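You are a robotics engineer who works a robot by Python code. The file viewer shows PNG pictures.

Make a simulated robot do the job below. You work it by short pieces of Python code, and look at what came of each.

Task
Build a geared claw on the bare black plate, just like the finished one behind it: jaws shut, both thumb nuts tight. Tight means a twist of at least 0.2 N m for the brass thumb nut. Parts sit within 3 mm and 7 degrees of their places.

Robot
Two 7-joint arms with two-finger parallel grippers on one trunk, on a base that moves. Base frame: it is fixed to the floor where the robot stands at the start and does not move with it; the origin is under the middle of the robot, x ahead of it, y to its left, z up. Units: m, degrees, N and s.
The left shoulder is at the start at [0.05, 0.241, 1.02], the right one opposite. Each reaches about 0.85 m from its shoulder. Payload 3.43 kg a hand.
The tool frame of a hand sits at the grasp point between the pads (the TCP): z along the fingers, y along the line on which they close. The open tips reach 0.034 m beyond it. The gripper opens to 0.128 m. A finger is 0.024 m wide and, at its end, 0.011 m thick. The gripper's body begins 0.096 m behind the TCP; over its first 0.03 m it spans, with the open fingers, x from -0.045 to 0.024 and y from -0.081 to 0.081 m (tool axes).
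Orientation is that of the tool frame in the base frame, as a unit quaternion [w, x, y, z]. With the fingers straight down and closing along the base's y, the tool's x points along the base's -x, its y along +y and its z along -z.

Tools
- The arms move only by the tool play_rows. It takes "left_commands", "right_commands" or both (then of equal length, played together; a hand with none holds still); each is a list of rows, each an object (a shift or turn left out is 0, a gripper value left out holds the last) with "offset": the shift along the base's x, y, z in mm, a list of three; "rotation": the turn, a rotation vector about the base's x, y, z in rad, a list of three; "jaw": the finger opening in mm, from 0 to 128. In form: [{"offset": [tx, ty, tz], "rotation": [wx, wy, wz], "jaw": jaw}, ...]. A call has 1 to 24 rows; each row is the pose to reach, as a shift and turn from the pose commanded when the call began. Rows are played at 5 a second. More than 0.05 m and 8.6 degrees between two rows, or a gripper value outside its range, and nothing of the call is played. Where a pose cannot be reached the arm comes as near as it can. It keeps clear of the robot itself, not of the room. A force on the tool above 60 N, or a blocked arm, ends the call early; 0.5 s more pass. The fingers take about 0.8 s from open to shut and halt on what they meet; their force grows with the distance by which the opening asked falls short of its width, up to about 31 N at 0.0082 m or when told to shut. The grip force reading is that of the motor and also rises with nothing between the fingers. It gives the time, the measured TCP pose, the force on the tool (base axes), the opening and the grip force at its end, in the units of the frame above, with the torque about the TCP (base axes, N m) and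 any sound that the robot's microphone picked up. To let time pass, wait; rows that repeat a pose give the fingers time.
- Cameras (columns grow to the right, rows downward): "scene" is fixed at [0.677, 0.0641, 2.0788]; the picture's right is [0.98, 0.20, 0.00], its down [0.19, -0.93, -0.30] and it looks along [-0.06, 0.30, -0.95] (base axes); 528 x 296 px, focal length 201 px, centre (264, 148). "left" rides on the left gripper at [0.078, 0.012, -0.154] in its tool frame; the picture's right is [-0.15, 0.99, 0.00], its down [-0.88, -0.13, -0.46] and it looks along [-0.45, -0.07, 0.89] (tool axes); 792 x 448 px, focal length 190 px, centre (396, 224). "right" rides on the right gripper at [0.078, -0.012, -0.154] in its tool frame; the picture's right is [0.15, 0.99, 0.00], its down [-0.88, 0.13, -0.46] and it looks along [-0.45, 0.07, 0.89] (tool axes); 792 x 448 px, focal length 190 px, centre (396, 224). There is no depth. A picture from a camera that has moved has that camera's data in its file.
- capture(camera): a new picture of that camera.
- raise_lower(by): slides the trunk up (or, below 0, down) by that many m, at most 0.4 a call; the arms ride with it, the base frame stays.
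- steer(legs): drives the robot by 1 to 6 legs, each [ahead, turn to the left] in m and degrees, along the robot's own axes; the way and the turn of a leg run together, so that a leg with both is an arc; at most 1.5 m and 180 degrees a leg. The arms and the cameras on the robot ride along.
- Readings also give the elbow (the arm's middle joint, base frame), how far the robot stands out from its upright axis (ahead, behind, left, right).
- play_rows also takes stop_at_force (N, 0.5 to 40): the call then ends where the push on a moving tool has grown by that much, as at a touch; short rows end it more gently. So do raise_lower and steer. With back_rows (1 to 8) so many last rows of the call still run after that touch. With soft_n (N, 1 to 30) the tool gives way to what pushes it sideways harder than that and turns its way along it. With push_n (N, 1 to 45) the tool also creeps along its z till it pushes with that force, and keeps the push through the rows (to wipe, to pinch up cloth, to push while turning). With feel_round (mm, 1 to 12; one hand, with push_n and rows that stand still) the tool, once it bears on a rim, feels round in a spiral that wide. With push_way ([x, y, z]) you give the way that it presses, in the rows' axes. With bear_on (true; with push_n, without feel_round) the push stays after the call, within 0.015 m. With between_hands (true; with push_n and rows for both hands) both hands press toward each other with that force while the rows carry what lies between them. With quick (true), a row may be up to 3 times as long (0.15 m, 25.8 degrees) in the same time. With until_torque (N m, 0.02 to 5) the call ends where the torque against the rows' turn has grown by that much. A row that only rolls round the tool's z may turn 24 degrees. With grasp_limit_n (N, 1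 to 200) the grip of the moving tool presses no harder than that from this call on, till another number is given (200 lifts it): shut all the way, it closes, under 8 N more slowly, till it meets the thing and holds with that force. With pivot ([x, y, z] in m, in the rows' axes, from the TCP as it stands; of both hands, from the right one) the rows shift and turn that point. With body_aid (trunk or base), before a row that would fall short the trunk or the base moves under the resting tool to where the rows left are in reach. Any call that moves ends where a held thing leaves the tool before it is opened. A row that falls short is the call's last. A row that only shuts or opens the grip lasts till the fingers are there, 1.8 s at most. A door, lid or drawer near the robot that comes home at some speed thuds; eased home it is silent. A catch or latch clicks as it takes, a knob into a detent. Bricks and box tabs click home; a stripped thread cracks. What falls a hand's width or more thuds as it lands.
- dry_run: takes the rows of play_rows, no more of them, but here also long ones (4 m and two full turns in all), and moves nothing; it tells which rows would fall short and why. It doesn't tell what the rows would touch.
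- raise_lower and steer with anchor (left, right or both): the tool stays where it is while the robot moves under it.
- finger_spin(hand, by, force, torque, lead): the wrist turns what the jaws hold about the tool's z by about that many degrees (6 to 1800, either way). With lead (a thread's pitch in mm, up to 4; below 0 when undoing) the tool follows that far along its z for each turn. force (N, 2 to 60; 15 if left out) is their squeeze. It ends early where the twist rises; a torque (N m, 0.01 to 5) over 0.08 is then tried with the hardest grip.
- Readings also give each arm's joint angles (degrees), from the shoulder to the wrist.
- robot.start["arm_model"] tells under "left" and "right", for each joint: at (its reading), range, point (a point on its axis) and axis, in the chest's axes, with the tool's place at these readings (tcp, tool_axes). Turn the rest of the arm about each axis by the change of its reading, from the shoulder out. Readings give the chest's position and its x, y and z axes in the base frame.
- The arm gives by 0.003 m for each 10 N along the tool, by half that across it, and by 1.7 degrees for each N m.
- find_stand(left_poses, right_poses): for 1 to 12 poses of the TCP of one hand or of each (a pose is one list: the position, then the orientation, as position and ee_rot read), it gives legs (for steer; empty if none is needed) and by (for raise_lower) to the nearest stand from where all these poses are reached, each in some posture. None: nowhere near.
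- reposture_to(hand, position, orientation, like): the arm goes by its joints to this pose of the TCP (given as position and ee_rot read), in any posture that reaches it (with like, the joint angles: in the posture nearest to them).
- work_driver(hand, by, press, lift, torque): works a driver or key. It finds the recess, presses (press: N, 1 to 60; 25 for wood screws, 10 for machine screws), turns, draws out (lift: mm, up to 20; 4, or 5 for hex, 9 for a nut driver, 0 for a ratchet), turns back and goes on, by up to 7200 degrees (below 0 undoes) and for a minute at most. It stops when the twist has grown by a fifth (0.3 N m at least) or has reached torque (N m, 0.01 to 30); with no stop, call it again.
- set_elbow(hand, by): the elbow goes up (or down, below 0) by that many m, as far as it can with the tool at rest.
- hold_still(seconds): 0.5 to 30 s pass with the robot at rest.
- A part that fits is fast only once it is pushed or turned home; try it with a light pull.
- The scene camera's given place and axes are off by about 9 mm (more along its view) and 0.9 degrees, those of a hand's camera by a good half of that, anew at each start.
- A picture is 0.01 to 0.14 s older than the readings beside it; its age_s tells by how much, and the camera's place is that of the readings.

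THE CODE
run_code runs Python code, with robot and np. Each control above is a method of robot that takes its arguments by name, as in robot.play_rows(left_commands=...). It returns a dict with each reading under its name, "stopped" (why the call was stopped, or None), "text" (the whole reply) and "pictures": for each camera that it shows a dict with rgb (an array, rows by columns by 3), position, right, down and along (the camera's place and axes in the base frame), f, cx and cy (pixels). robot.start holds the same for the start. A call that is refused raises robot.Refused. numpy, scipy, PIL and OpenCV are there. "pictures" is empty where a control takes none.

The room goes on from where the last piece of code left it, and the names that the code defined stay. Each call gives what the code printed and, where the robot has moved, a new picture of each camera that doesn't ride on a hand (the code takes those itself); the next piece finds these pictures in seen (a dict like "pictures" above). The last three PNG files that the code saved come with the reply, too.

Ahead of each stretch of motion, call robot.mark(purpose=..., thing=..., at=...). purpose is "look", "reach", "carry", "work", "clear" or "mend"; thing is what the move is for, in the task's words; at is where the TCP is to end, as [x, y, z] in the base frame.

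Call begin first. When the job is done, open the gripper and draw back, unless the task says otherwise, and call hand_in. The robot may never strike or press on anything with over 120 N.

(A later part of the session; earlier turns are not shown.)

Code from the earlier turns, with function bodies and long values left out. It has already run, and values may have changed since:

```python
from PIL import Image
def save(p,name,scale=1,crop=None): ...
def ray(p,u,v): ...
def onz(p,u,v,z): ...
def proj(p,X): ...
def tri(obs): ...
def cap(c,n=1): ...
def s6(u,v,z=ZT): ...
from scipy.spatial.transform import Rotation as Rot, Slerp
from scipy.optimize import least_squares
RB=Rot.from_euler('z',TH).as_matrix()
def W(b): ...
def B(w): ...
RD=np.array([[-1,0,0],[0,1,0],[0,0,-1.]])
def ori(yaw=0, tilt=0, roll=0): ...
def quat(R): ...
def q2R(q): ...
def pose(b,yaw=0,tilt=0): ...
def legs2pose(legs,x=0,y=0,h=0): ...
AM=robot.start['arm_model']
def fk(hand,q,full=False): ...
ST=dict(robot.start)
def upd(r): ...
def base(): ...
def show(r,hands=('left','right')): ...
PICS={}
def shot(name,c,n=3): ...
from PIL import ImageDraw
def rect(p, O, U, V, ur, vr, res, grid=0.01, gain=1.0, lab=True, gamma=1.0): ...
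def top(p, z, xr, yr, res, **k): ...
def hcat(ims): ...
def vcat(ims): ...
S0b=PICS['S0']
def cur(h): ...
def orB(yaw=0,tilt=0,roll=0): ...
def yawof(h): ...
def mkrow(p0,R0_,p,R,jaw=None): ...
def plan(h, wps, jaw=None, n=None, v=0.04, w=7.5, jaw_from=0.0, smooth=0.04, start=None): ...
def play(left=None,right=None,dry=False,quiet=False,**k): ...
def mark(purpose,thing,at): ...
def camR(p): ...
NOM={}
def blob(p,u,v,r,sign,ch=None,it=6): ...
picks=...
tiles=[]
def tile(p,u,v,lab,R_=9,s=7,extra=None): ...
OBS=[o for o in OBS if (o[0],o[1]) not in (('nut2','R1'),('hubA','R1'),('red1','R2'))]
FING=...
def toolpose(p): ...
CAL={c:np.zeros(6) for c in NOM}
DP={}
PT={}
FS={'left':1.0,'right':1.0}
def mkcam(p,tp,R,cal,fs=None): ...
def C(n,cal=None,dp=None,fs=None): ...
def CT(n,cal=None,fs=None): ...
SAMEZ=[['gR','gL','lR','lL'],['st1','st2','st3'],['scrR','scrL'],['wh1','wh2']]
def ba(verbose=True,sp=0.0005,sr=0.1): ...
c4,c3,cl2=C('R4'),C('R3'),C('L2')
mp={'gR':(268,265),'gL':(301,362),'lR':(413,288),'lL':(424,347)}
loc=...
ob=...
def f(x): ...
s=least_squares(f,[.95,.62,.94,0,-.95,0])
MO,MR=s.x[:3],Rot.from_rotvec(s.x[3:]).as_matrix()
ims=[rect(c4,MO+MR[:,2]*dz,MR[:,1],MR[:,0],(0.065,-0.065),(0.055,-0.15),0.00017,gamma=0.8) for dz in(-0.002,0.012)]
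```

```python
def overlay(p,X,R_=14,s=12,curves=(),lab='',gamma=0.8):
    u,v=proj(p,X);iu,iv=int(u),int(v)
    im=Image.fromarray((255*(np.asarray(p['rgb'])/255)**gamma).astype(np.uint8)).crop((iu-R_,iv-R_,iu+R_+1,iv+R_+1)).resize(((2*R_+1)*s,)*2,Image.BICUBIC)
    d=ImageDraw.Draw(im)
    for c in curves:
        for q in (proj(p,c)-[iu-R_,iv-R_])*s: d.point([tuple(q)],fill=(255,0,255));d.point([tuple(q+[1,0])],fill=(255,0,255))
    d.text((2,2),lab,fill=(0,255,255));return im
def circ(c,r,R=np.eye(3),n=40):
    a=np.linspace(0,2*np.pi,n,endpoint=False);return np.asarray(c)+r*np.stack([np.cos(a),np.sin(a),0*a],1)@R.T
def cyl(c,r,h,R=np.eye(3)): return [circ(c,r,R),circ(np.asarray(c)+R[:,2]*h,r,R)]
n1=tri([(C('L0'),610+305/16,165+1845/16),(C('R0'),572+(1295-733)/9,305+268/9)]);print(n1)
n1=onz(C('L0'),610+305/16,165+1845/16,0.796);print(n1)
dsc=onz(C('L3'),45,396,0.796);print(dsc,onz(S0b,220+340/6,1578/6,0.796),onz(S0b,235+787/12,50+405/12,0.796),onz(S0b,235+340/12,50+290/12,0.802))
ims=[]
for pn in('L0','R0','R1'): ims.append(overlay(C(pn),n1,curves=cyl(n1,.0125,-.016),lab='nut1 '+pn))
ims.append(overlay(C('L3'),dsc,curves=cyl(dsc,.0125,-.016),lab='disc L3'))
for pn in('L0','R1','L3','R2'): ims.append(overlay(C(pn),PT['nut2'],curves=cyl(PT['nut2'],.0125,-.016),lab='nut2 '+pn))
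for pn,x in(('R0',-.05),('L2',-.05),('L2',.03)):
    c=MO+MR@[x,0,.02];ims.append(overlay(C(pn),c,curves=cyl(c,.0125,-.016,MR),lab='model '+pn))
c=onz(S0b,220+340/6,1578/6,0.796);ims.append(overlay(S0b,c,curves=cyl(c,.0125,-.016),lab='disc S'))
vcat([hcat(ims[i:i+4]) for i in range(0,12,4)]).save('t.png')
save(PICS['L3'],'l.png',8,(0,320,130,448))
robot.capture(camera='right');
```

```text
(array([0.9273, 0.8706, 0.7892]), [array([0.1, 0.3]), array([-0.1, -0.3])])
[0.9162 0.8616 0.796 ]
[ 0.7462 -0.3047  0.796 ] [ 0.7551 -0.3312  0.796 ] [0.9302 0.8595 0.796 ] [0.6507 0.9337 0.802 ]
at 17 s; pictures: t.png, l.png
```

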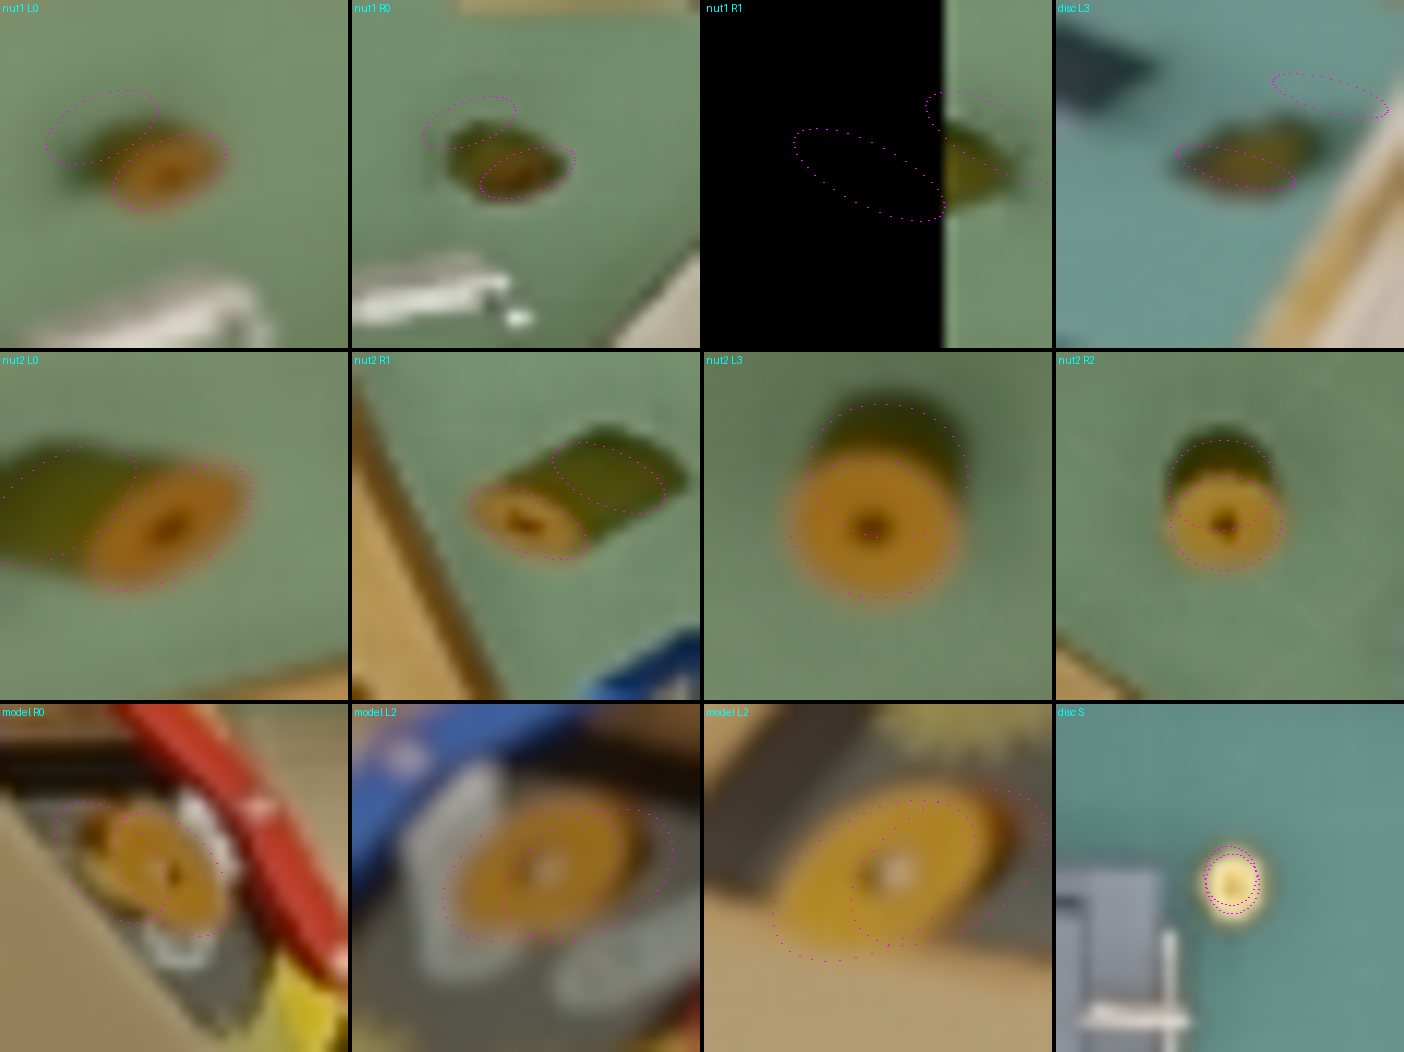

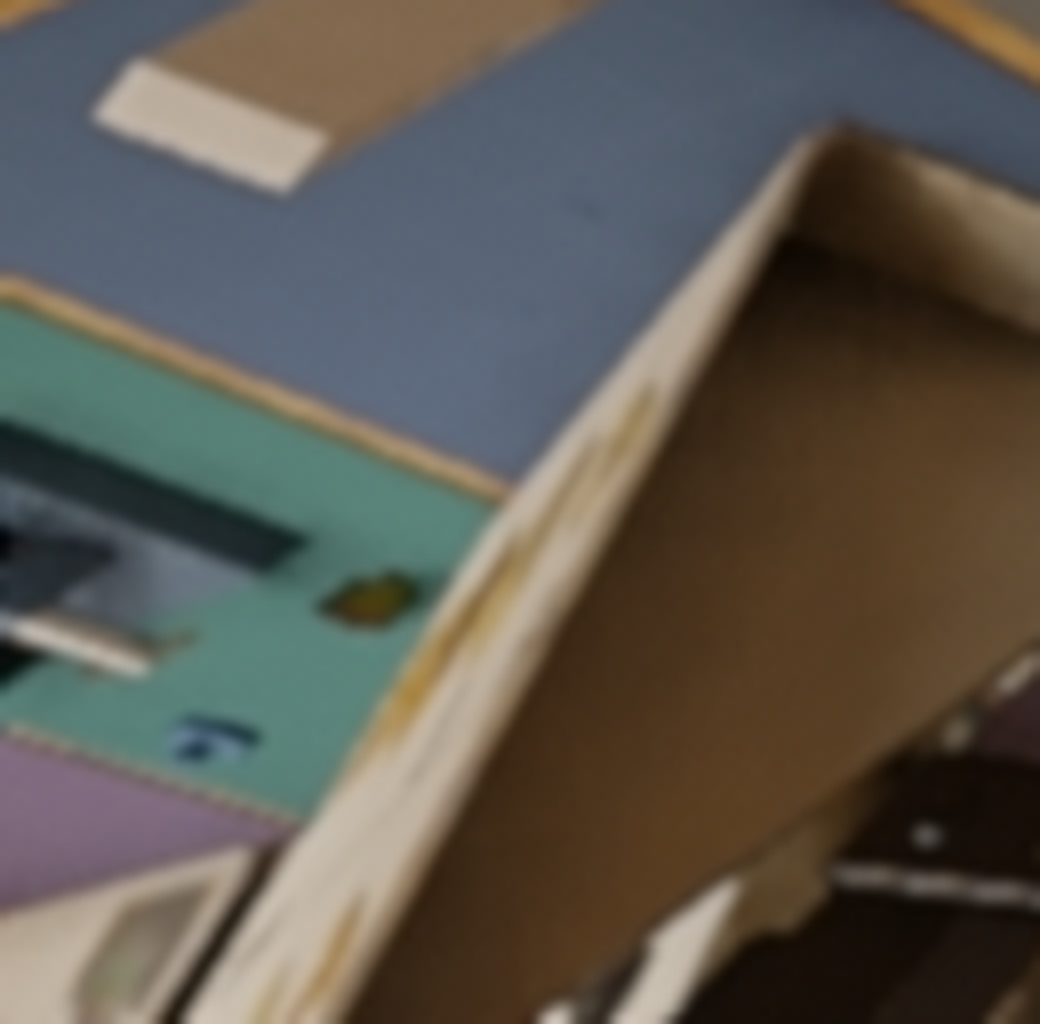

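```python
def dirv(a): return np.array([np.cos(np.radians(a)),np.sin(np.radians(a)),0])
gA=np.array([0.5709,1.0436,0])+0.031*dirv(156.5)
ll=plan('left',[(gA+[0,0,0.845],-23.5)],jaw=32,n=11)
rr=plan('right',[([0.78,0.50,0.93],92),([0.90,0.34,0.93],88)],jaw=32,n=11)
play(ll,rr,dry=True)
mark('reach','yellow gear arms',gA+[0,0,0.845])
play(ll,rr)
r5=shot('R5','right');l5=shot('L5','left')
save(r5,'r.png',2);save(l5,'l.png',2)
```

```text
every row is in reach
t 19.4 stopped: None base [ 0.2804  0.5686 31.7   ] chest [0.2808 0.5699 1.1599]
  left B [0.5449 1.0564 0.8431] zyx [-23.5    0.09  -0.24] F [ 0.4 -0.8 -0.3] T [ 0.01 -0.    0.  ] w 0.032 g 0.0 q [-65.3, 141.7, 37.8, 95.3, 110.0, -54.2, -14.0]
  right B [0.8996 0.3399 0.9278] zyx [88.11  0.    0.  ] F [0.3 0.2 0.5] T [-0.    0.03  0.  ] w 0.0317 g 0.0 q [87.5, 83.5, -86.2, 91.9, 89.8, -91.1, -47.9]
  > left joints allow a turn about the tool's z of: [160.0, -190.0]
  > right joints allow a turn about the tool's z of: [220.0, -120.0]
at 19 s; pictures: scene, r.png, l.png
```

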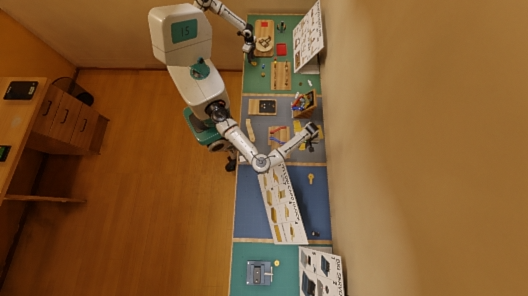

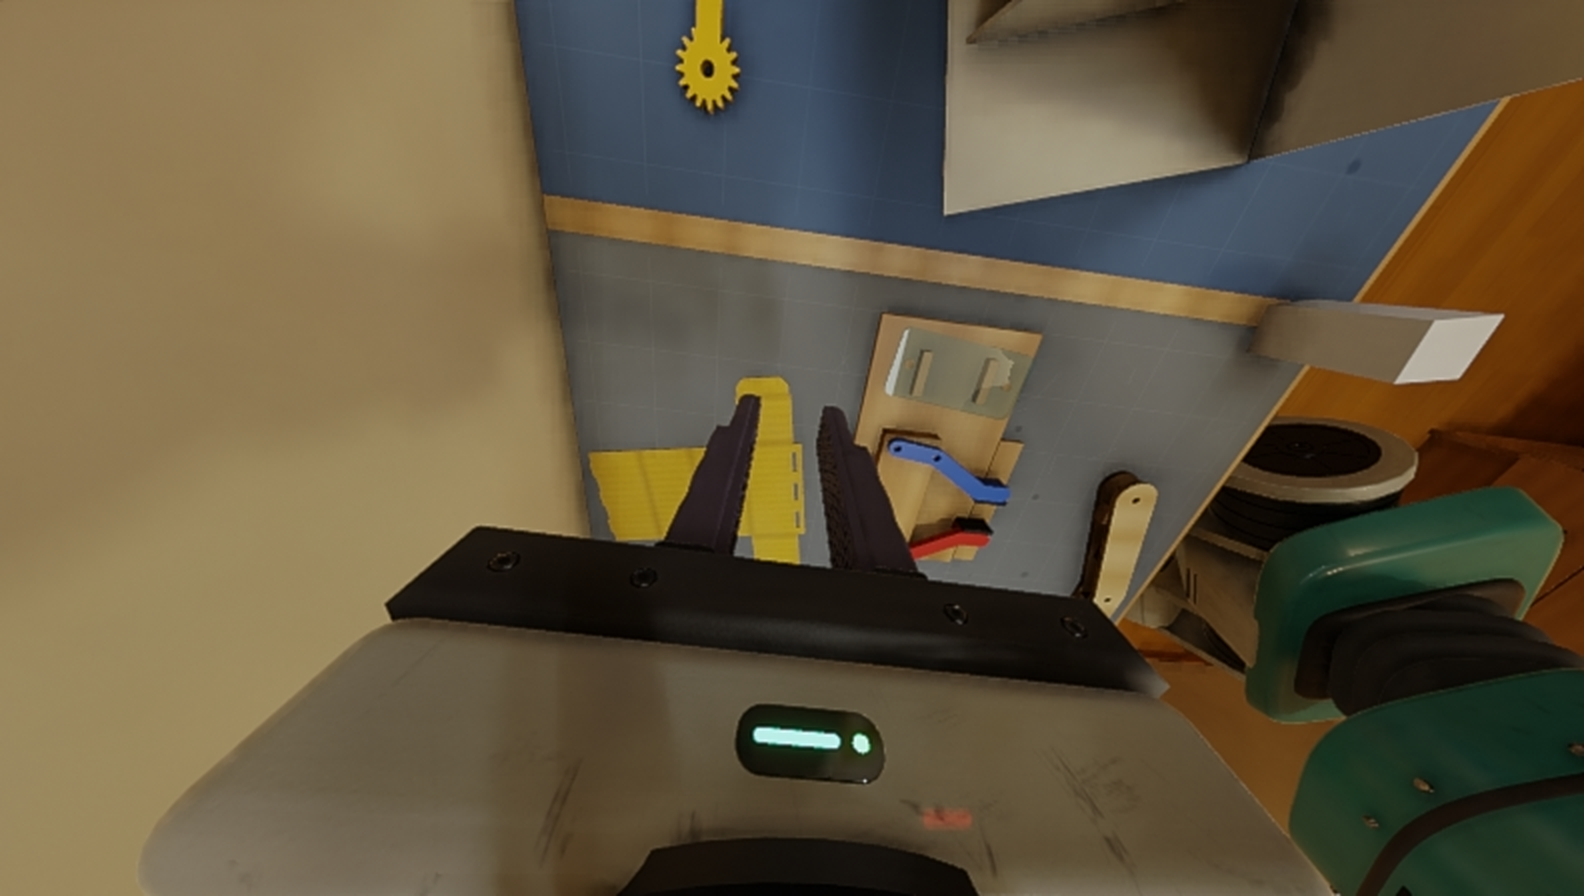

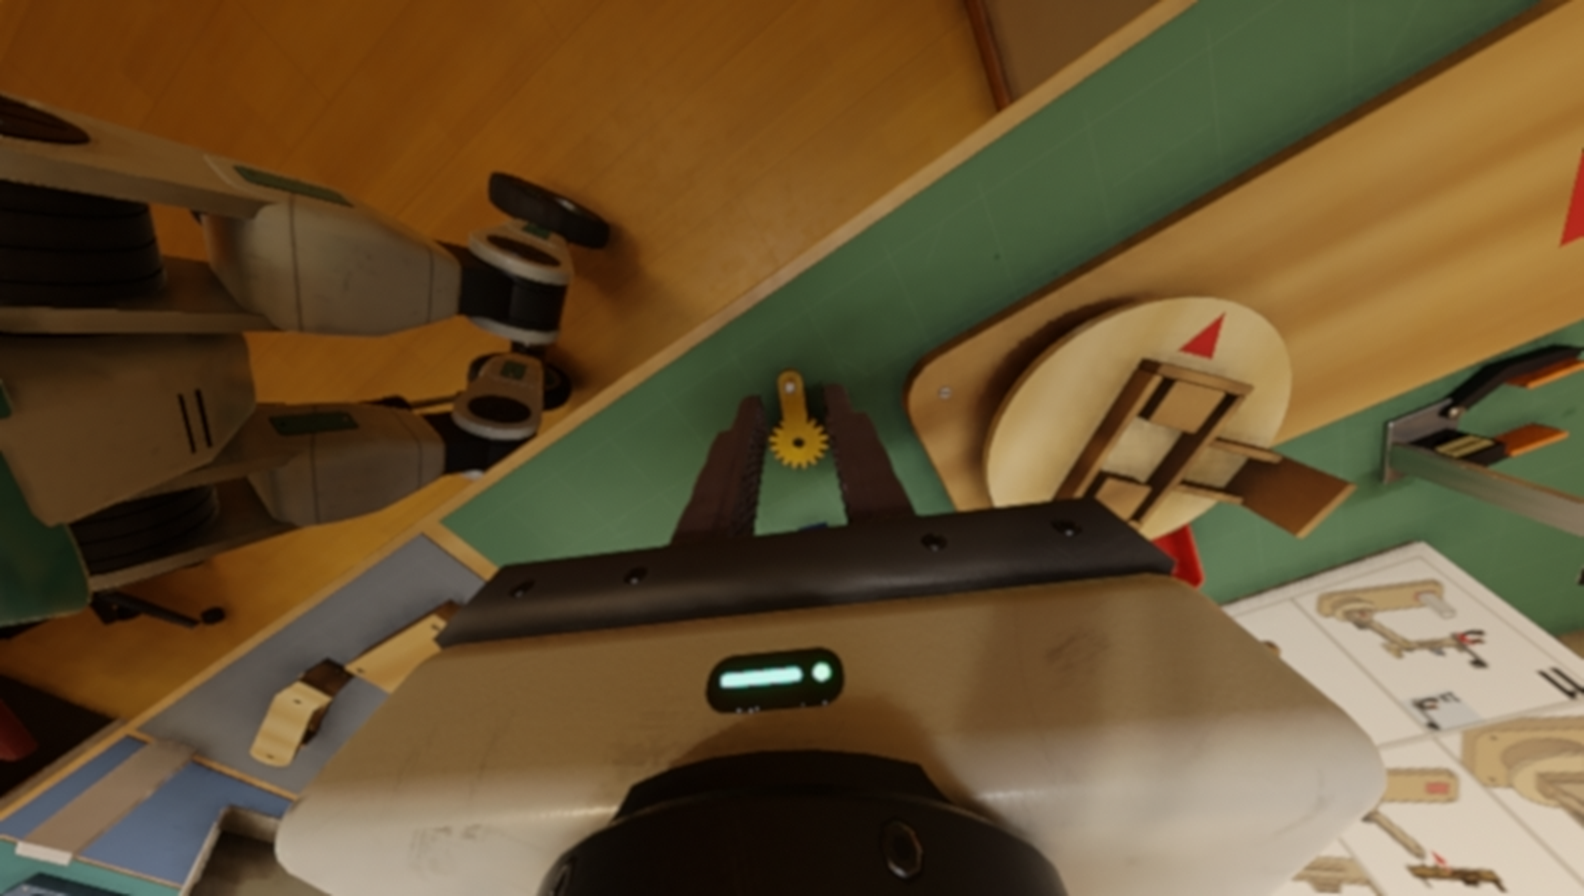

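```python
KIND={'scrR':(1,.0045,[0,0,1]),'scrL':(1,.0045,[0,0,1]),'st1':(-1,.005,None),'st2':(-1,.005,None),'st3':(-1,.003,None),'wh1':(-1,.0035,None),'wh2':(-1,.0035,None),
 'hubA':(-1,.0042,[1,0,0]),'hubB':(-1,.0042,[1,0,0]),'nut2':(-1,.003,[1,0,0]),'red1':(-1,.0035,[1,0,0]),'red2':(-1,.0035,[1,0,0]),'blu1':(-1,.0035,[0,0,1]),'blu2':(-1,.0035,[0,0,1])}
for k in('gR','gL','lR','lL'): KIND[k]=(1,.004,None)
TL=[]
def addobs(pn,names,uv=None,ch=None):
    global OBS
    c=C(pn)
    for n in names:
        sg,r,ch0=KIND[n]
        X=PT[n] if uv is None else onz(c,uv[0]/2,uv[1]/2,0.8)
        u,v=proj(c,X);rp=np.linalg.norm(proj(c,circ(X,r))-[u,v],axis=1).max()+0.8
        uu,vv=blob(PICS[pn],u,v,rp,sg,ch or ch0)
        OBS=[o for o in OBS if (o[0],o[1])!=(n,pn)]+[(n,pn,uu,vv)];TL.append(tile(PICS[pn],uu,vv,n+' '+pn))
def flush(name='t.png'):
    vcat([hcat(TL[i:i+11]) for i in range(0,len(TL),11)]).save(name);TL.clear()
addobs('R5',['st1','st2','wh1','wh2']);addobs('L5',['hubA','wh1','wh2'])
addobs('R5',['hubB'],(707,68));addobs('R2',['hubB'],(95,293))
addobs('R5',['blu1'],(898,449));addobs('R5',['blu2'],(937,459));addobs('R3',['blu1'],(284,103));addobs('R3',['blu2'],(321,63))
addobs('R4',['red1'],(756,100),[1,-1,0]);addobs('R4',['red2'],(817,109),[1,-1,0])
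flush();ba(sp=0.0007)
c5=C('R5')
print('elbow',B(ST['right_elbow']))
bl=onz(c5,1250/2,161/2,0.78);br=onz(c5,944/2,214/2,0.78);print(bl,br)
nrm=np.cross(br-bl,[0,0,1]);nrm/=np.linalg.norm(nrm)
def onplane(p,u,v,O,N):
    o,d=ray(p,u,v);return o+d*((O-o)@N)/(d@N)
e=onplane(c5,792,39,bl,nrm);print(e,(e-bl)/(e-bl)[2])
# scene calibration
sp=[(PT['hubA'],235+236/12,50+165/12),(PT['nut2'],235+340/12,50+292/12),(PT['hubB'],220+546/6,1058/6),(PT['lL'],235+354/12,50+653/12),(PT['lR'],235+354/12,50+690/12),(PT['wh2'],235+210/12,50+1070/12),(bl,220+225/6,1053/6),(onz(c5,546/2,212/2,0.78),220+641/6,985/6)]
def scam(p,x):
    M=Rot.from_rotvec(x[3:]).as_matrix()@camR(p);q=dict(p);q.update(position=p['position']+x[:3],right=M[:,0],down=M[:,1],along=M[:,2]);return q
s=least_squares(lambda x:np.concatenate([(proj(scam(S0b,x),X)-[u,v])/.3 for X,u,v in sp]+[x/[.009,.009,.015,.015,.015,.015]]),np.zeros(6));SC=s.x;print(SC,s.fun)
sc=scam(S0b,SC)
print('sign top',onplane(sc,220+381/6,960/6,bl,nrm),[onz(sc,220+381/6,960/6,z) for z in(1.0,1.05)],'disc',onz(sc,220+340/6,1578/6,0.791),'wall',onz(c5,546/2,212/2,0.78))
hcat([tile(PICS['R5'],378,206,'',20,10),tile(PICS['R5'],414,212,'',20,10),tile(PICS['L5'],380,206,'',20,10),tile(PICS['L5'],414,202,'',20,10)]).point(lambda x:int(255*(x/255)**0.6)).save('f.png')
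hcat([top(C('L5'),0.788,(0.52,0.60),(1.015,1.08),0.00012),top(C('R5'),0.788,(0.93,1.01),(0.12,0.20),0.00012)]).save('l.png')
robot.capture(camera='right');
```

```text
rms 0.05948857322195752 finger 0.15247892205568786 [0.0112 0.0644] {'left': np.float64(0.9984699938003243), 'right': np.float64(0.9991152896949537)}
left [-4.5396 -1.4173 -4.5704] [0.0773 0.3585 0.1553] sd [0.6342 0.3586 1.0007] [0.0768 0.1234 0.0663]
right [-0.8337  1.1461  0.7589] [ 0.1739  0.4595 -0.5562] sd [0.5946 0.3309 0.9085] [0.0718 0.1006 0.0568]
bad []
L0 [-0.5  1.1  0.1] [0.13 0.04 0.07]
L2 [ 0.2 -0.3 -0.1] [-0.03 -0.01 -0.01]
L3 [-0.1 -0.1  0.3] [-0.04  0.    0.04]
L5 [-0.7  0.3  0.1] [-0.06  0.01 -0.02]
R0 [-0.3  0.3  0.2] [0.15 0.01 0.05]
R1 [ 0.3 -0.1  0.2] [ 0.01 -0.06 -0.04]
R2 [0.4 0.2 0. ] [ 0.03 -0.05 -0.06]
R3 [-0.1 -0.7 -0.3] [-0.02  0.    0.03]
R4 [ 0.3 -0.4 -0.2] [-0.01 -0.02  0.01]
R5 [ 0.5 -0.2 -0.3] [-0.03 -0.06  0.04]
blu1 [0.8064 0.3891 0.8089]
blu2 [0.7719 0.3933 0.8087]
gL [0.6917 0.6812 0.8123]
gR [0.6918 0.6486 0.8123]
hubA [0.5712 1.0433 0.7889]
hubB [0.9682 0.1718 0.789 ]
lL [0.6577 0.6768 0.8122]
lR [0.6578 0.6528 0.8123]
nut2 [0.6411 0.9392 0.8024]
red1 [0.8057 0.5045 0.8086]
red2 [0.7718 0.5001 0.8089]
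scrL [0.5537 0.7164 0.7991]
scrR [0.554  0.6126 0.7991]
st1 [0.6242 0.5318 0.7805]
st2 [0.6529 0.4356 0.7804]
st3 [0.6063 0.8691 0.7804]
wh1 [0.5475 0.5341 0.8037]
wh2 [0.5834 0.4145 0.8038]
elbow [0.6554 0.1629 1.1567]
[0.6219 0.1704 0.78  ] [0.8088 0.2231 0.78  ]
[0.7069 0.1944 0.9495] [0.5014 0.1414 1.    ]
[0.001  0.0019 0.0025 0.0011 0.0064 0.0011] [-0.3658  0.875  -0.5018 -0.3884  0.1148 -0.027   0.3522 -0.4095  0.1351 -0.7014  0.9727 -0.3697 -0.2994  0.3971 -0.4437  0.5654  0.1058  0.2149  0.168
  0.073   0.43    0.0713]
sign top [0.7697 0.2121 1.0386] [array([0.773, 0.222, 1.   ]), array([0.7687, 0.2091, 1.05  ])] disc [ 0.7485 -0.3292  0.791 ] wall [1.0774 0.2554 0.78  ]
at 19 s; pictures: t.png, f.png, l.png
```

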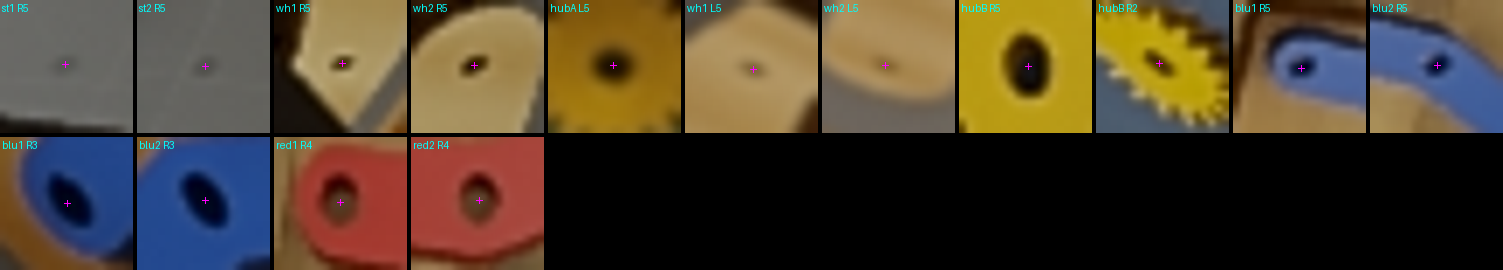

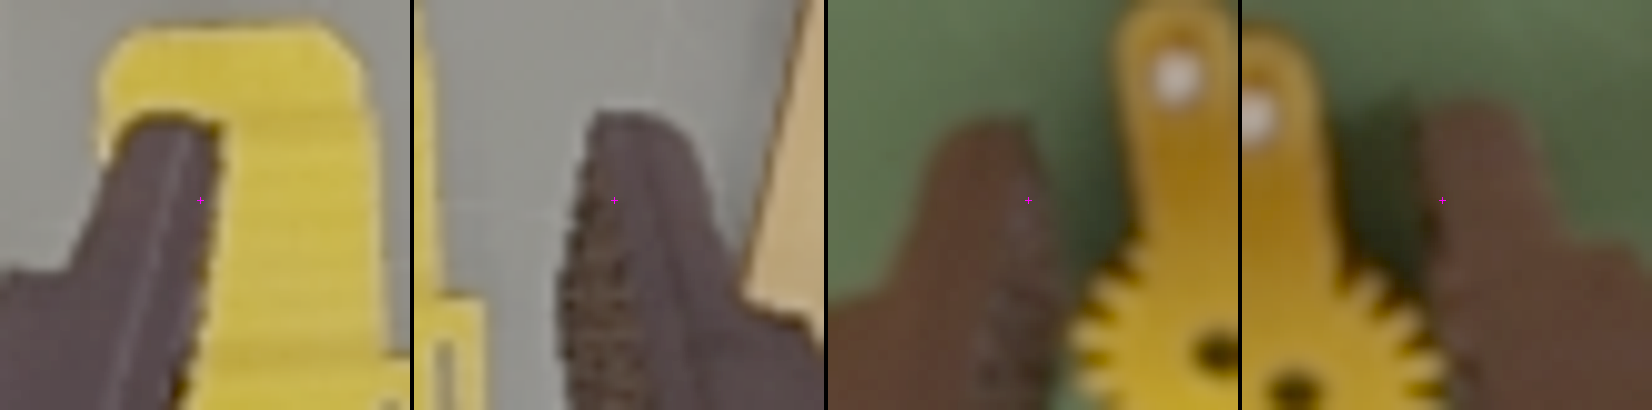

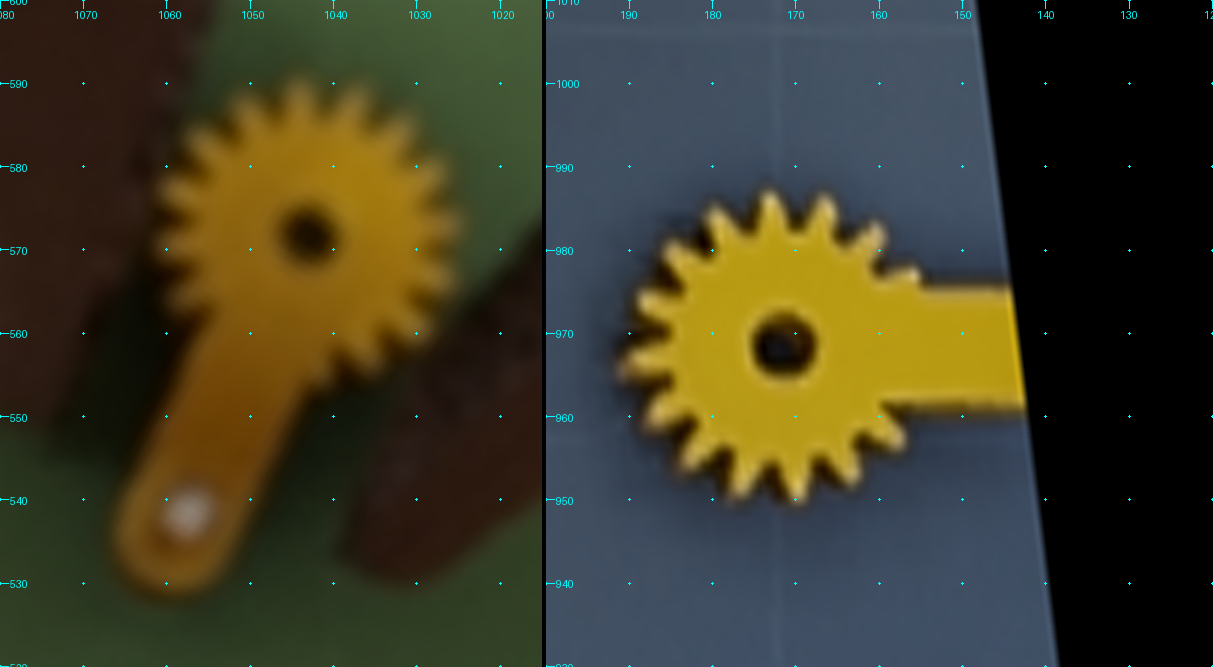

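```python
FING={'right':[((1,-1),.1281,333.8,191.3),((-1,-1),.1281,333.7,211.4),((1,1),.1281,456.5,209.7),((-1,1),.1281,450.3,228.1),((1,-1),.0318,380.2,198.2),((1,1),.0318,411.8,203.5)],
      'left':[((1,-1),.1279,336.6,204.0),((-1,-1),.1279,342.3,222.1),((1,1),.1279,457.5,186.2),((-1,1),.1279,457.7,206.0),((1,-1),.032,380.4,197.9),((1,1),.032,412.0,192.0)]}
ZPRI=[0.781,0.003]
def ba(verbose=True,sp=0.0006,sr=0.1):
    cnt={}
    for o in OBS: cnt[o[0]]=cnt.get(o[0],0)+1
    obs=[o for o in OBS if cnt[o[0]]>1]
    names=sorted({o[0] for o in obs});pics=sorted({o[1] for o in obs})
    for n in names:
        if n not in PT: PT[n]=tri([(C(o[1]),o[2],o[3]) for o in obs if o[0]==n])[0]
    x0=np.concatenate([CAL['left'],CAL['right'],[0.0115,0.0005,FS['left'],FS['right']]]+[DP.get(p,np.zeros(6)) for p in pics]+[PT[n] for n in names])
    def un(x):
        return {'left':x[:6],'right':x[6:12]},x[12:14],{'left':x[14],'right':x[15]},dict(zip(pics,x[16:16+6*len(pics)].reshape(-1,6))),dict(zip(names,x[16+6*len(pics):].reshape(-1,3)))
    def res(x,parts=False):
        cal,fg,fs,dp,pt=un(x);cs={p:C(p,cal[PICS[p]['cam']],dp[p],fs[PICS[p]['cam']]) for p in pics}
        r1=np.array([proj(cs[o[1]],pt[o[0]])-o[2:4] for o in obs])
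        r2=np.array([proj(ct,[s[0]*fg[0],s[1]*(w/2+fg[1]),0.034])-[u,v] for c,ct in(('left',CT('L0',cal['left'],fs['left'])),('right',CT('R0',cal['right'],fs['right']))) for s,w,u,v in FING[c]])
        if parts: return r1,r2
        r3=[cal[c]/([.004]*3+[.01]*3) for c in cal]+[dp[p]/([sp]*3+[np.radians(sr)]*3) for p in pics]+[(fg-[.0115,.0005])/[.001,.001],[(fs[c]-1)/.0007 for c in fs],[(pt['st1'][2]-ZPRI[0])/ZPRI[1]]]
        r4=[[(pt[n][2]-np.mean([pt[m][2] for m in g if m in pt]))/.0002 for n in g if n in pt] for g in SAMEZ]
        return np.concatenate([r1.ravel()/.13,r2.ravel()/.3]+r3+r4)
    s=least_squares(res,x0,loss='soft_l1',f_scale=2,x_scale=0.001,max_nfev=20)
    cal,fg,fs,dp,pt=un(s.x);CAL.update(cal);DP.update(dp);PT.update(pt);FS.update(fs)
    sd=np.sqrt(np.diag(np.linalg.inv(s.jac.T@s.jac)))
    r1,r2=res(s.x,True)
    print('rms %.3f finger %.3f'%(r1.std(),r2.std()),fg,np.array(list(fs.values())))
    for i,c in enumerate(cal): print(c,np.round(cal[c][:3]*1000,2),np.round(np.degrees(cal[c][3:]),2),'sd',np.round(sd[6*i:6*i+3]*1000,2),np.round(np.degrees(sd[6*i+3:6*i+6]),2))
    print('bad',[(o[0],o[1],np.round(r,1)) for o,r in zip(obs,r1) if np.abs(r).max()>.4])
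    if verbose: print('; '.join('%s %s'%(n,pt[n]) for n in names))
ba()
gB=PT['hubB']*[1,1,0]+0.031*dirv(-90)
mark('reach','yellow gear arm',gB+[0,0,0.85])
show(robot.set_elbow(hand='right',by=0.15),['right']);print('elbow',B(ST['right_elbow']))
rr=plan('right',[(gB+[0,0,0.89],90)],n=8)
play(right=rr,dry=True)
```

```text
rms 0.053 finger 0.292 [0.0113 0.0012] [0.9998 1.    ]
left [-3.46 -1.45 -7.27] [0.07 0.34 0.16] sd [0.51 0.31 0.8 ] [0.07 0.11 0.06]
right [ 0.35  1.11 -1.61] [ 0.17  0.41 -0.55] sd [0.44 0.29 0.7 ] [0.06 0.08 0.05]
bad []
blu1 [0.8061 0.3885 0.8109]; blu2 [0.7716 0.3927 0.8107]; gL [0.6913 0.6808 0.8143]; gR [0.6915 0.6481 0.8143]; hubA [0.5708 1.0433 0.7906]; hubB [0.9681 0.1709 0.791 ]; lL [0.6573 0.6764 0.8142]; lR [0.6574 0.6523 0.8143]; nut2 [0.6408 0.9391 0.8043]; red1 [0.8054 0.504  0.8107]; red2 [0.7714 0.4996 0.811 ]; scrL [0.5532 0.716  0.8012]; scrR [0.5536 0.6121 0.8012]; st1 [0.6237 0.5314 0.7825]; st2 [0.6525 0.435  0.7823]; st3 [0.606  0.8688 0.7823]; wh1 [0.547  0.5337 0.8058]; wh2 [0.583  0.414  0.8058]
t 21.0 stopped: None base [ 0.2804  0.5686 31.7   ] chest [0.2808 0.57   1.1597]
  right B [0.9002 0.3396 0.9297] zyx [88.04 -0.15 -0.17] F [-0.3  0.1  0.3] T [0. 0. 0.] w 0.0317 g 0.1 q [135.7, 80.4, -141.1, 92.1, 96.6, -83.8, -48.2]
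  > right hand out of reach, approached as far as the arm can: row 1
elbow [0.6575 0.164  1.194 ]
every row is in reach
at 21 s; pictures: scene
```

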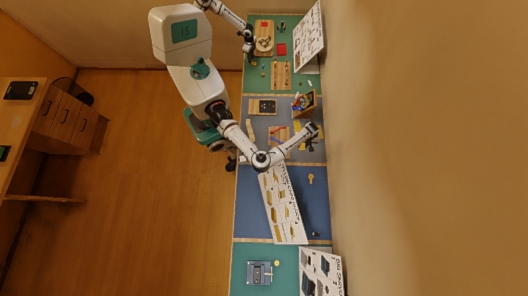

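```python
def chest(): return B(ST['chest position']),RB.T@np.array(ST['chest axes']).T
def armpts(h,q=None,ch=None):
    q=ST[h+'_joint angles'] if q is None else q
    t,R=chest() if ch is None else ch;p,Rt,pts=fk(h,q,True);return pts@R.T+t,R@p+t,R@Rt
RIDGE=np.linspace([0.770,0.212,1.039],[0.885,-0.195,1.039],60)
def gap(h,q=None,ch=None,obj=RIDGE):
    pts=armpts(h,q,ch)[0];out=[]
    for a,b in((1,3),(3,5)):
        seg=np.linspace(pts[a],pts[b],40);out.append(np.linalg.norm(seg[:,None]-obj[None],axis=2).min())
    return np.array(out)
def ik(h,p,R,q0=None,ch=None,wq=1e-5):
    q0=np.array(ST[h+'_joint angles'] if q0 is None else q0,float);rg=np.array(AM[h]['range'])
    def f(q):
        _,pp,RR=armpts(h,q,ch);return np.concatenate([pp-p,0.3*Rot.from_matrix(RR@R.T).as_rotvec(),wq*(q-q0)])
    s=least_squares(f,np.clip(q0,rg[:,0]+.1,rg[:,1]-.1),bounds=(rg[:,0],rg[:,1]));return s.x,np.linalg.norm(s.fun[:6])
print(armpts('right')[1],gap('right'))
play(right=rr);print('elbow',B(ST['right_elbow']),'gap',gap('right'))
q,e=ik('right',gB+[0,0,0.817],orB(90));print(q,e,gap('right',q))
r6=shot('R6','right');save(r6,'r.png',2)
addobs('R6',['hubB']);TL.clear()
top(C('R6'),PT['hubB'][2],(0.93,1.01),(0.11,0.20),0.00015).save('l.png')
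```

```text
[0.9003 0.3398 0.9297] [0.1976 0.146 ]
t 23.2 stopped: None base [ 0.2804  0.5686 31.7   ] chest [0.2796 0.5695 1.1574]
  right B [0.9675 0.1392 0.89  ] zyx [89.74  0.26 -0.22] F [-0.   0.5  0. ] T [-0.    0.03  0.01] w 0.0317 g 0.1 q [109.1, 79.2, -125.3, 46.9, 103.7, -80.4, -92.3]
  > right joints allow a turn about the tool's z of: [260.0, -80.0]
elbow [0.672  0.1728 1.1724] gap [0.1692 0.1131]
[  92.055    74.5254 -125.1629   40.6654  116.723   -69.5496  -97.1383] 2.365044678590431e-06 [0.1388 0.0737]
at 23 s; pictures: scene, r.png, l.png
```

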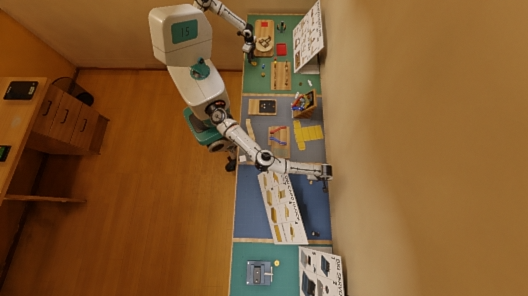

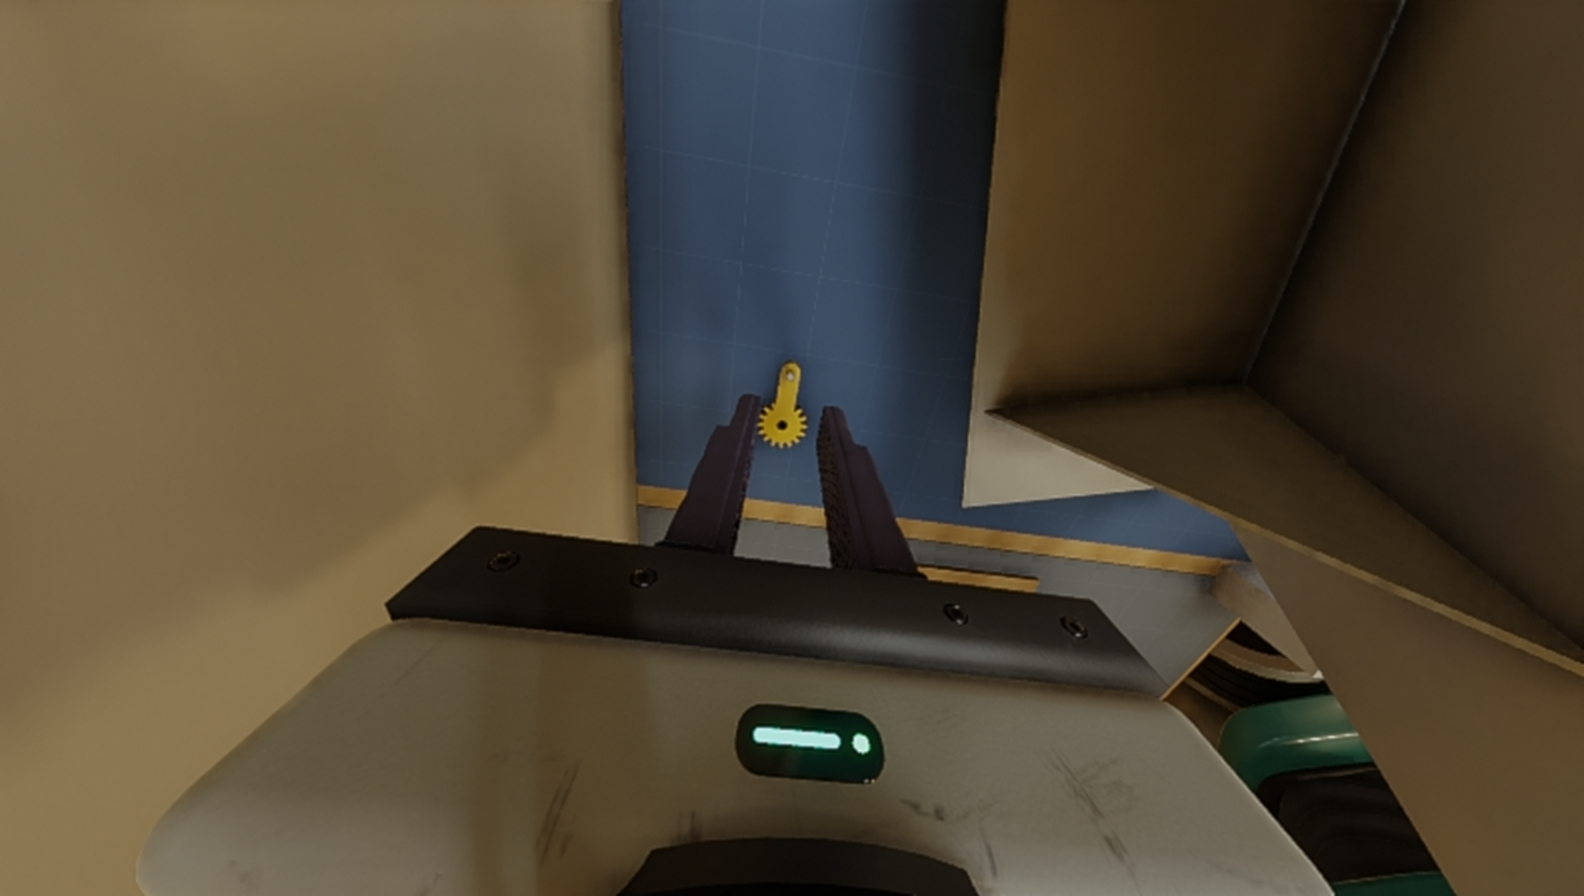

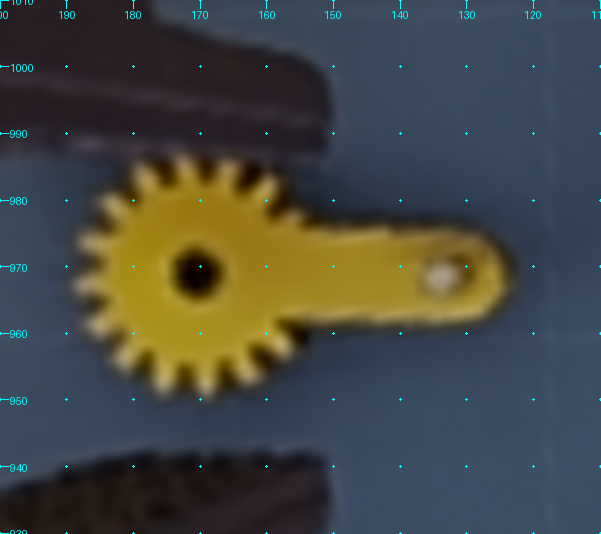

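```python
def rel(h,d,dR=None,jaw=None,n=4,ease=True):
    # rows: relative to the commanded pose; d in bench axes (m), dR rotation matrix or yaw degrees
    if dR is None: rv=np.zeros(3)
    elif np.isscalar(dR): rv=np.array([0,0,np.radians(dR)])
    else: rv=Rot.from_matrix(dR).as_rotvec()
    vel=np.minimum(1,np.minimum(np.arange(n)+0.9,n-np.arange(n)-0.3)/2.0) if ease else np.ones(n);s=np.cumsum(vel)/vel.sum();rows=[]
    for si in s:
        r={'offset':[float(v) for v in W(d)*1000*si],'rotation':[float(v) for v in W(rv)*si]}
        if jaw is not None: r['jaw']=float(jaw)
        rows.append(r)
    return rows
def then(rows,more):
    o=np.array(rows[-1]['offset']);R=Rot.from_rotvec(rows[-1]['rotation']);out=list(rows)
    for m in more:
        r=dict(m);r['offset']=[float(v) for v in o+m.get('offset',[0,0,0])];r['rotation']=[float(v) for v in (Rot.from_rotvec(m.get('rotation',[0,0,0]))*R).as_rotvec()];out.append(r)
    return out
def grip(j,n=1): return [{'jaw':float(j)}]*n
def obsuv(n,pn): return [o[2:] for o in OBS if o[0]==n and o[1]==pn][0]
shot('L6','left');addobs('L6',['hubA']);TL.clear()
cl,cr=C('L6'),C('R6')
hA=onz(cl,*obsuv('hubA','L6'),0.7906);hB=onz(cr,*obsuv('hubB','R6'),0.7906)
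tA=hA*[1,1,0]+0.0315*dirv(156)+[0,0,0.8170];tB=hB*[1,1,0]+0.0315*dirv(-90.4)+[0,0,0.8170]
print(hA,hB,tA-cl['tcp'],tB-cr['tcp'])
mark('reach','yellow gear arms',tB)
play(rel('left',tA-cl['tcp'],orB(-24)@cl['R'].T,jaw=24,n=7),rel('right',tB-cr['tcp'],orB(89.6)@cr['R'].T,jaw=24,n=7))
print(gap('right'))
shot('L7','left');shot('R7','right')
def toolview(pn,z=0.026,xr=(-0.06,0.03),yr=(-0.035,0.035),res=0.00012,**k):
    return rect(CT(pn),[0,0,z],[0,1,0],[1,0,0],(max(yr),min(yr)),(min(xr),max(xr)),res,**k)
hcat([toolview('L7',gamma=.7),toolview('R7',gamma=.7)]).save('l.png')
print(C('L7')['tcp'],C('R7')['tcp'])
```

```text
[0.5714 1.0433 0.7906] [0.969  0.1707 0.7906] [-0.0034 -0.0002 -0.0259] [ 0.0013 -0.001  -0.0727]
t 25.0 stopped: None base [ 0.2804  0.5686 31.7   ] chest [0.2803 0.5696 1.1598]
  left B [0.5409 1.0571 0.8176] zyx [-23.95  -0.14  -0.21] F [-0.4  0.4 -0.6] T [-0.03  0.01 -0.01] w 0.0241 g 0.0 q [-66.6, 144.2, 33.4, 94.6, 111.4, -48.6, -14.9]
  right B [0.9679 0.1392 0.8166] zyx [89.74  0.26 -0.22] F [-0.1  0.1  0.4] T [0.04 0.   0.  ] w 0.0234 g 0.1 q [89.3, 75.4, -120.2, 41.4, 113.7, -69.9, -96.0]
  > left joints allow a turn about the tool's z of: [150.0, -190.0]
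  > right joints allow a turn about the tool's z of: [270.0, -70.0]
[0.1399 0.0729]
[0.5408 1.0569 0.8176] [0.9664 0.1394 0.8191]
at 25 s; pictures: scene, l.png
```

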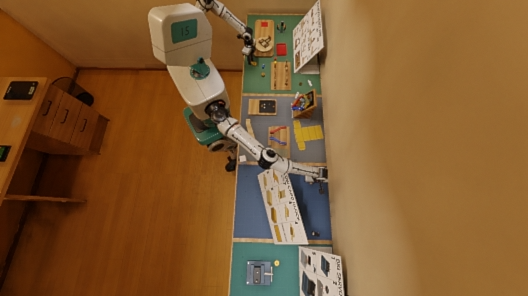

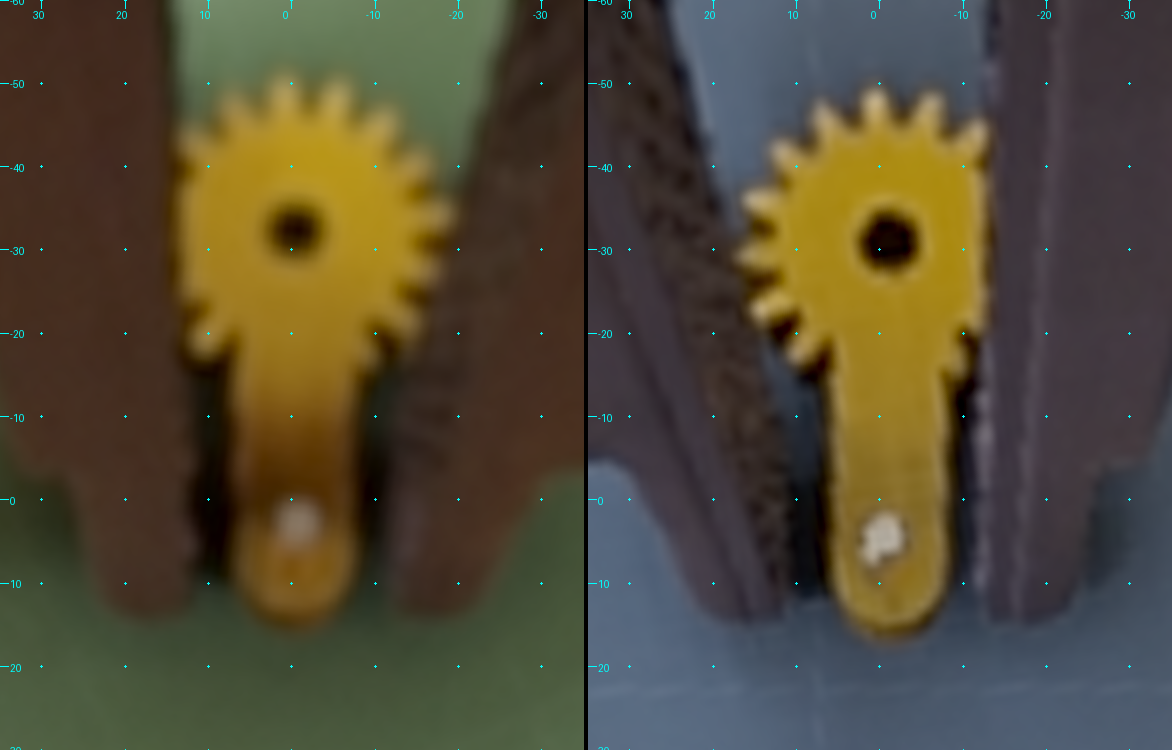

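```python
def locate(pn,sp=0.0008,sr=0.12):
    obs=[o for o in OBS if o[1]==pn and o[0] in PT]
    def f(x):
        c=C(pn,dp=x);return np.concatenate([(proj(c,PT[o[0]])-o[2:])/.13 for o in obs]+[x/([sp]*3+[np.radians(sr)]*3)])
    s=least_squares(f,np.zeros(6),loss='cauchy',f_scale=2.5,x_scale=.001,diff_step=None);s=least_squares(f,least_squares(f,np.zeros(6),loss='soft_l1',x_scale=.001).x,loss='cauchy',f_scale=2.5,x_scale=.001)
    DP[pn]=s.x;c=C(pn)
    print(pn,'dp',np.round(s.x[:3]*1000,1),np.round(np.degrees(s.x[3:]),2),'tcp',c['tcp'],'zyx',np.round(Rot.from_matrix(c['R']@RD.T).as_euler('ZYX',degrees=True),2),'res',{o[0]:round(float(np.hypot(*s.fun[2*i:2*i+2]))*.13,2) for i,o in enumerate(obs)})
    return c
mark('reach','yellow gear arms',tB)
play(then(rel('left',[0.0004,-0.0005,-0.0003],n=1),grip(0,2)),then(rel('right',[0.001,0,-0.0003],n=1),grip(0,2)))
```

```text
t 25.9 stopped: None base [ 0.2804  0.5686 31.7   ] chest [0.2804 0.5694 1.1598]
  left B [0.5405 1.0567 0.8175] zyx [-23.95  -0.14  -0.21] F [-0.5  0.3 -0.1] T [-0.   -0.02  0.02] w 0.0115 g 31.7 q [-66.5, 144.2, 33.4, 94.7, 111.3, -48.6, -14.7]
  right B [0.9685 0.1394 0.8175] zyx [89.67 -0.16 -0.01] F [ 0.2 -0.4  0.6] T [0.03 0.   0.05] w 0.0115 g 30.3 q [88.4, 74.6, -119.9, 39.7, 115.1, -70.1, -97.2]
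  > left joints allow a turn about the tool's z of: [150.0, -180.0]
  > right joints allow a turn about the tool's z of: [270.0, -70.0]
at 26 s; pictures: scene
```

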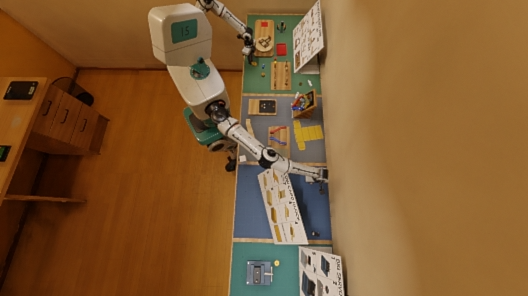

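```python
shot('L8','left');shot('R8','right')
THETA=57
pl=cur('left')[0];pr=cur('right')[0]
tL=PT['gL']*[1,1,0]+0.032*dirv(180-THETA)
ll=plan('left',[(pl+[0,0,0.08],-28),(tL+[-0.02,0.05,0.90],-52),(tL+[0,0,0.865],-THETA)],n=15,smooth=0.03)
rr=plan('right',[(pr+[0,0.005,0.09],88),([0.80,0.40,0.92],70)],n=15,smooth=0.03)
play(ll,rr,dry=True)
mark('carry','yellow gear arms',tL+[0,0,0.865])
play(ll,rr)
l9=shot('L9','left');r9=shot('R9','right')
save(l9,'l.png',2);save(r9,'r.png',2)
hcat([toolview('L8',gamma=.7,res=.00018),toolview('L9',gamma=.7,res=.00018),toolview('R8',gamma=.7,res=.00018),toolview('R9',gamma=.7,res=.00018)]).save('t.png')
```

```text
left hand would fall short: row 7, 8, 9, 10, 11, 12, 13, 14, 15 (row 7: joint 1, 2 at its end (1 is at the shoulder); short by 0.03 m and 2.0 degrees; another posture of the arm reaches the last pose; with body_aid the robot looks for a place from which the rows are in reach)
t 27.8 stopped: None base [ 0.2803  0.5687 31.7   ] chest [0.2804 0.5694 1.1603]
  left B [0.5787 0.9587 0.8976] zyx [-35.83   0.25   0.06] F [-0.8 -0.1  0.2] T [0.04 0.   0.  ] w 0.0115 g 31.3 q [-66.6, 146.7, 54.2, 102.0, 106.0, -65.3, -8.5]
  right B [0.919  0.2222 0.9103] zyx [82.68  0.09 -0.4 ] F [-0.4  0.9 -0.1] T [ 0.01  0.03 -0.02] w 0.0115 g 31.2 q [110.2, 90.2, -112.5, 78.7, 90.2, -87.5, -62.4]
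  > left hand out of reach, approached as far as the arm can: row 7 (row 7: joint 1, 2 at its end (1 is at the shoulder); short by 0.03 m and 2.0 degrees)
  > left joints allow a turn about the tool's z of: [160.0, -180.0]
  > right joints allow a turn about the tool's z of: [230.0, -110.0]
at 28 s; pictures: scene, l.png, r.png, t.png
```

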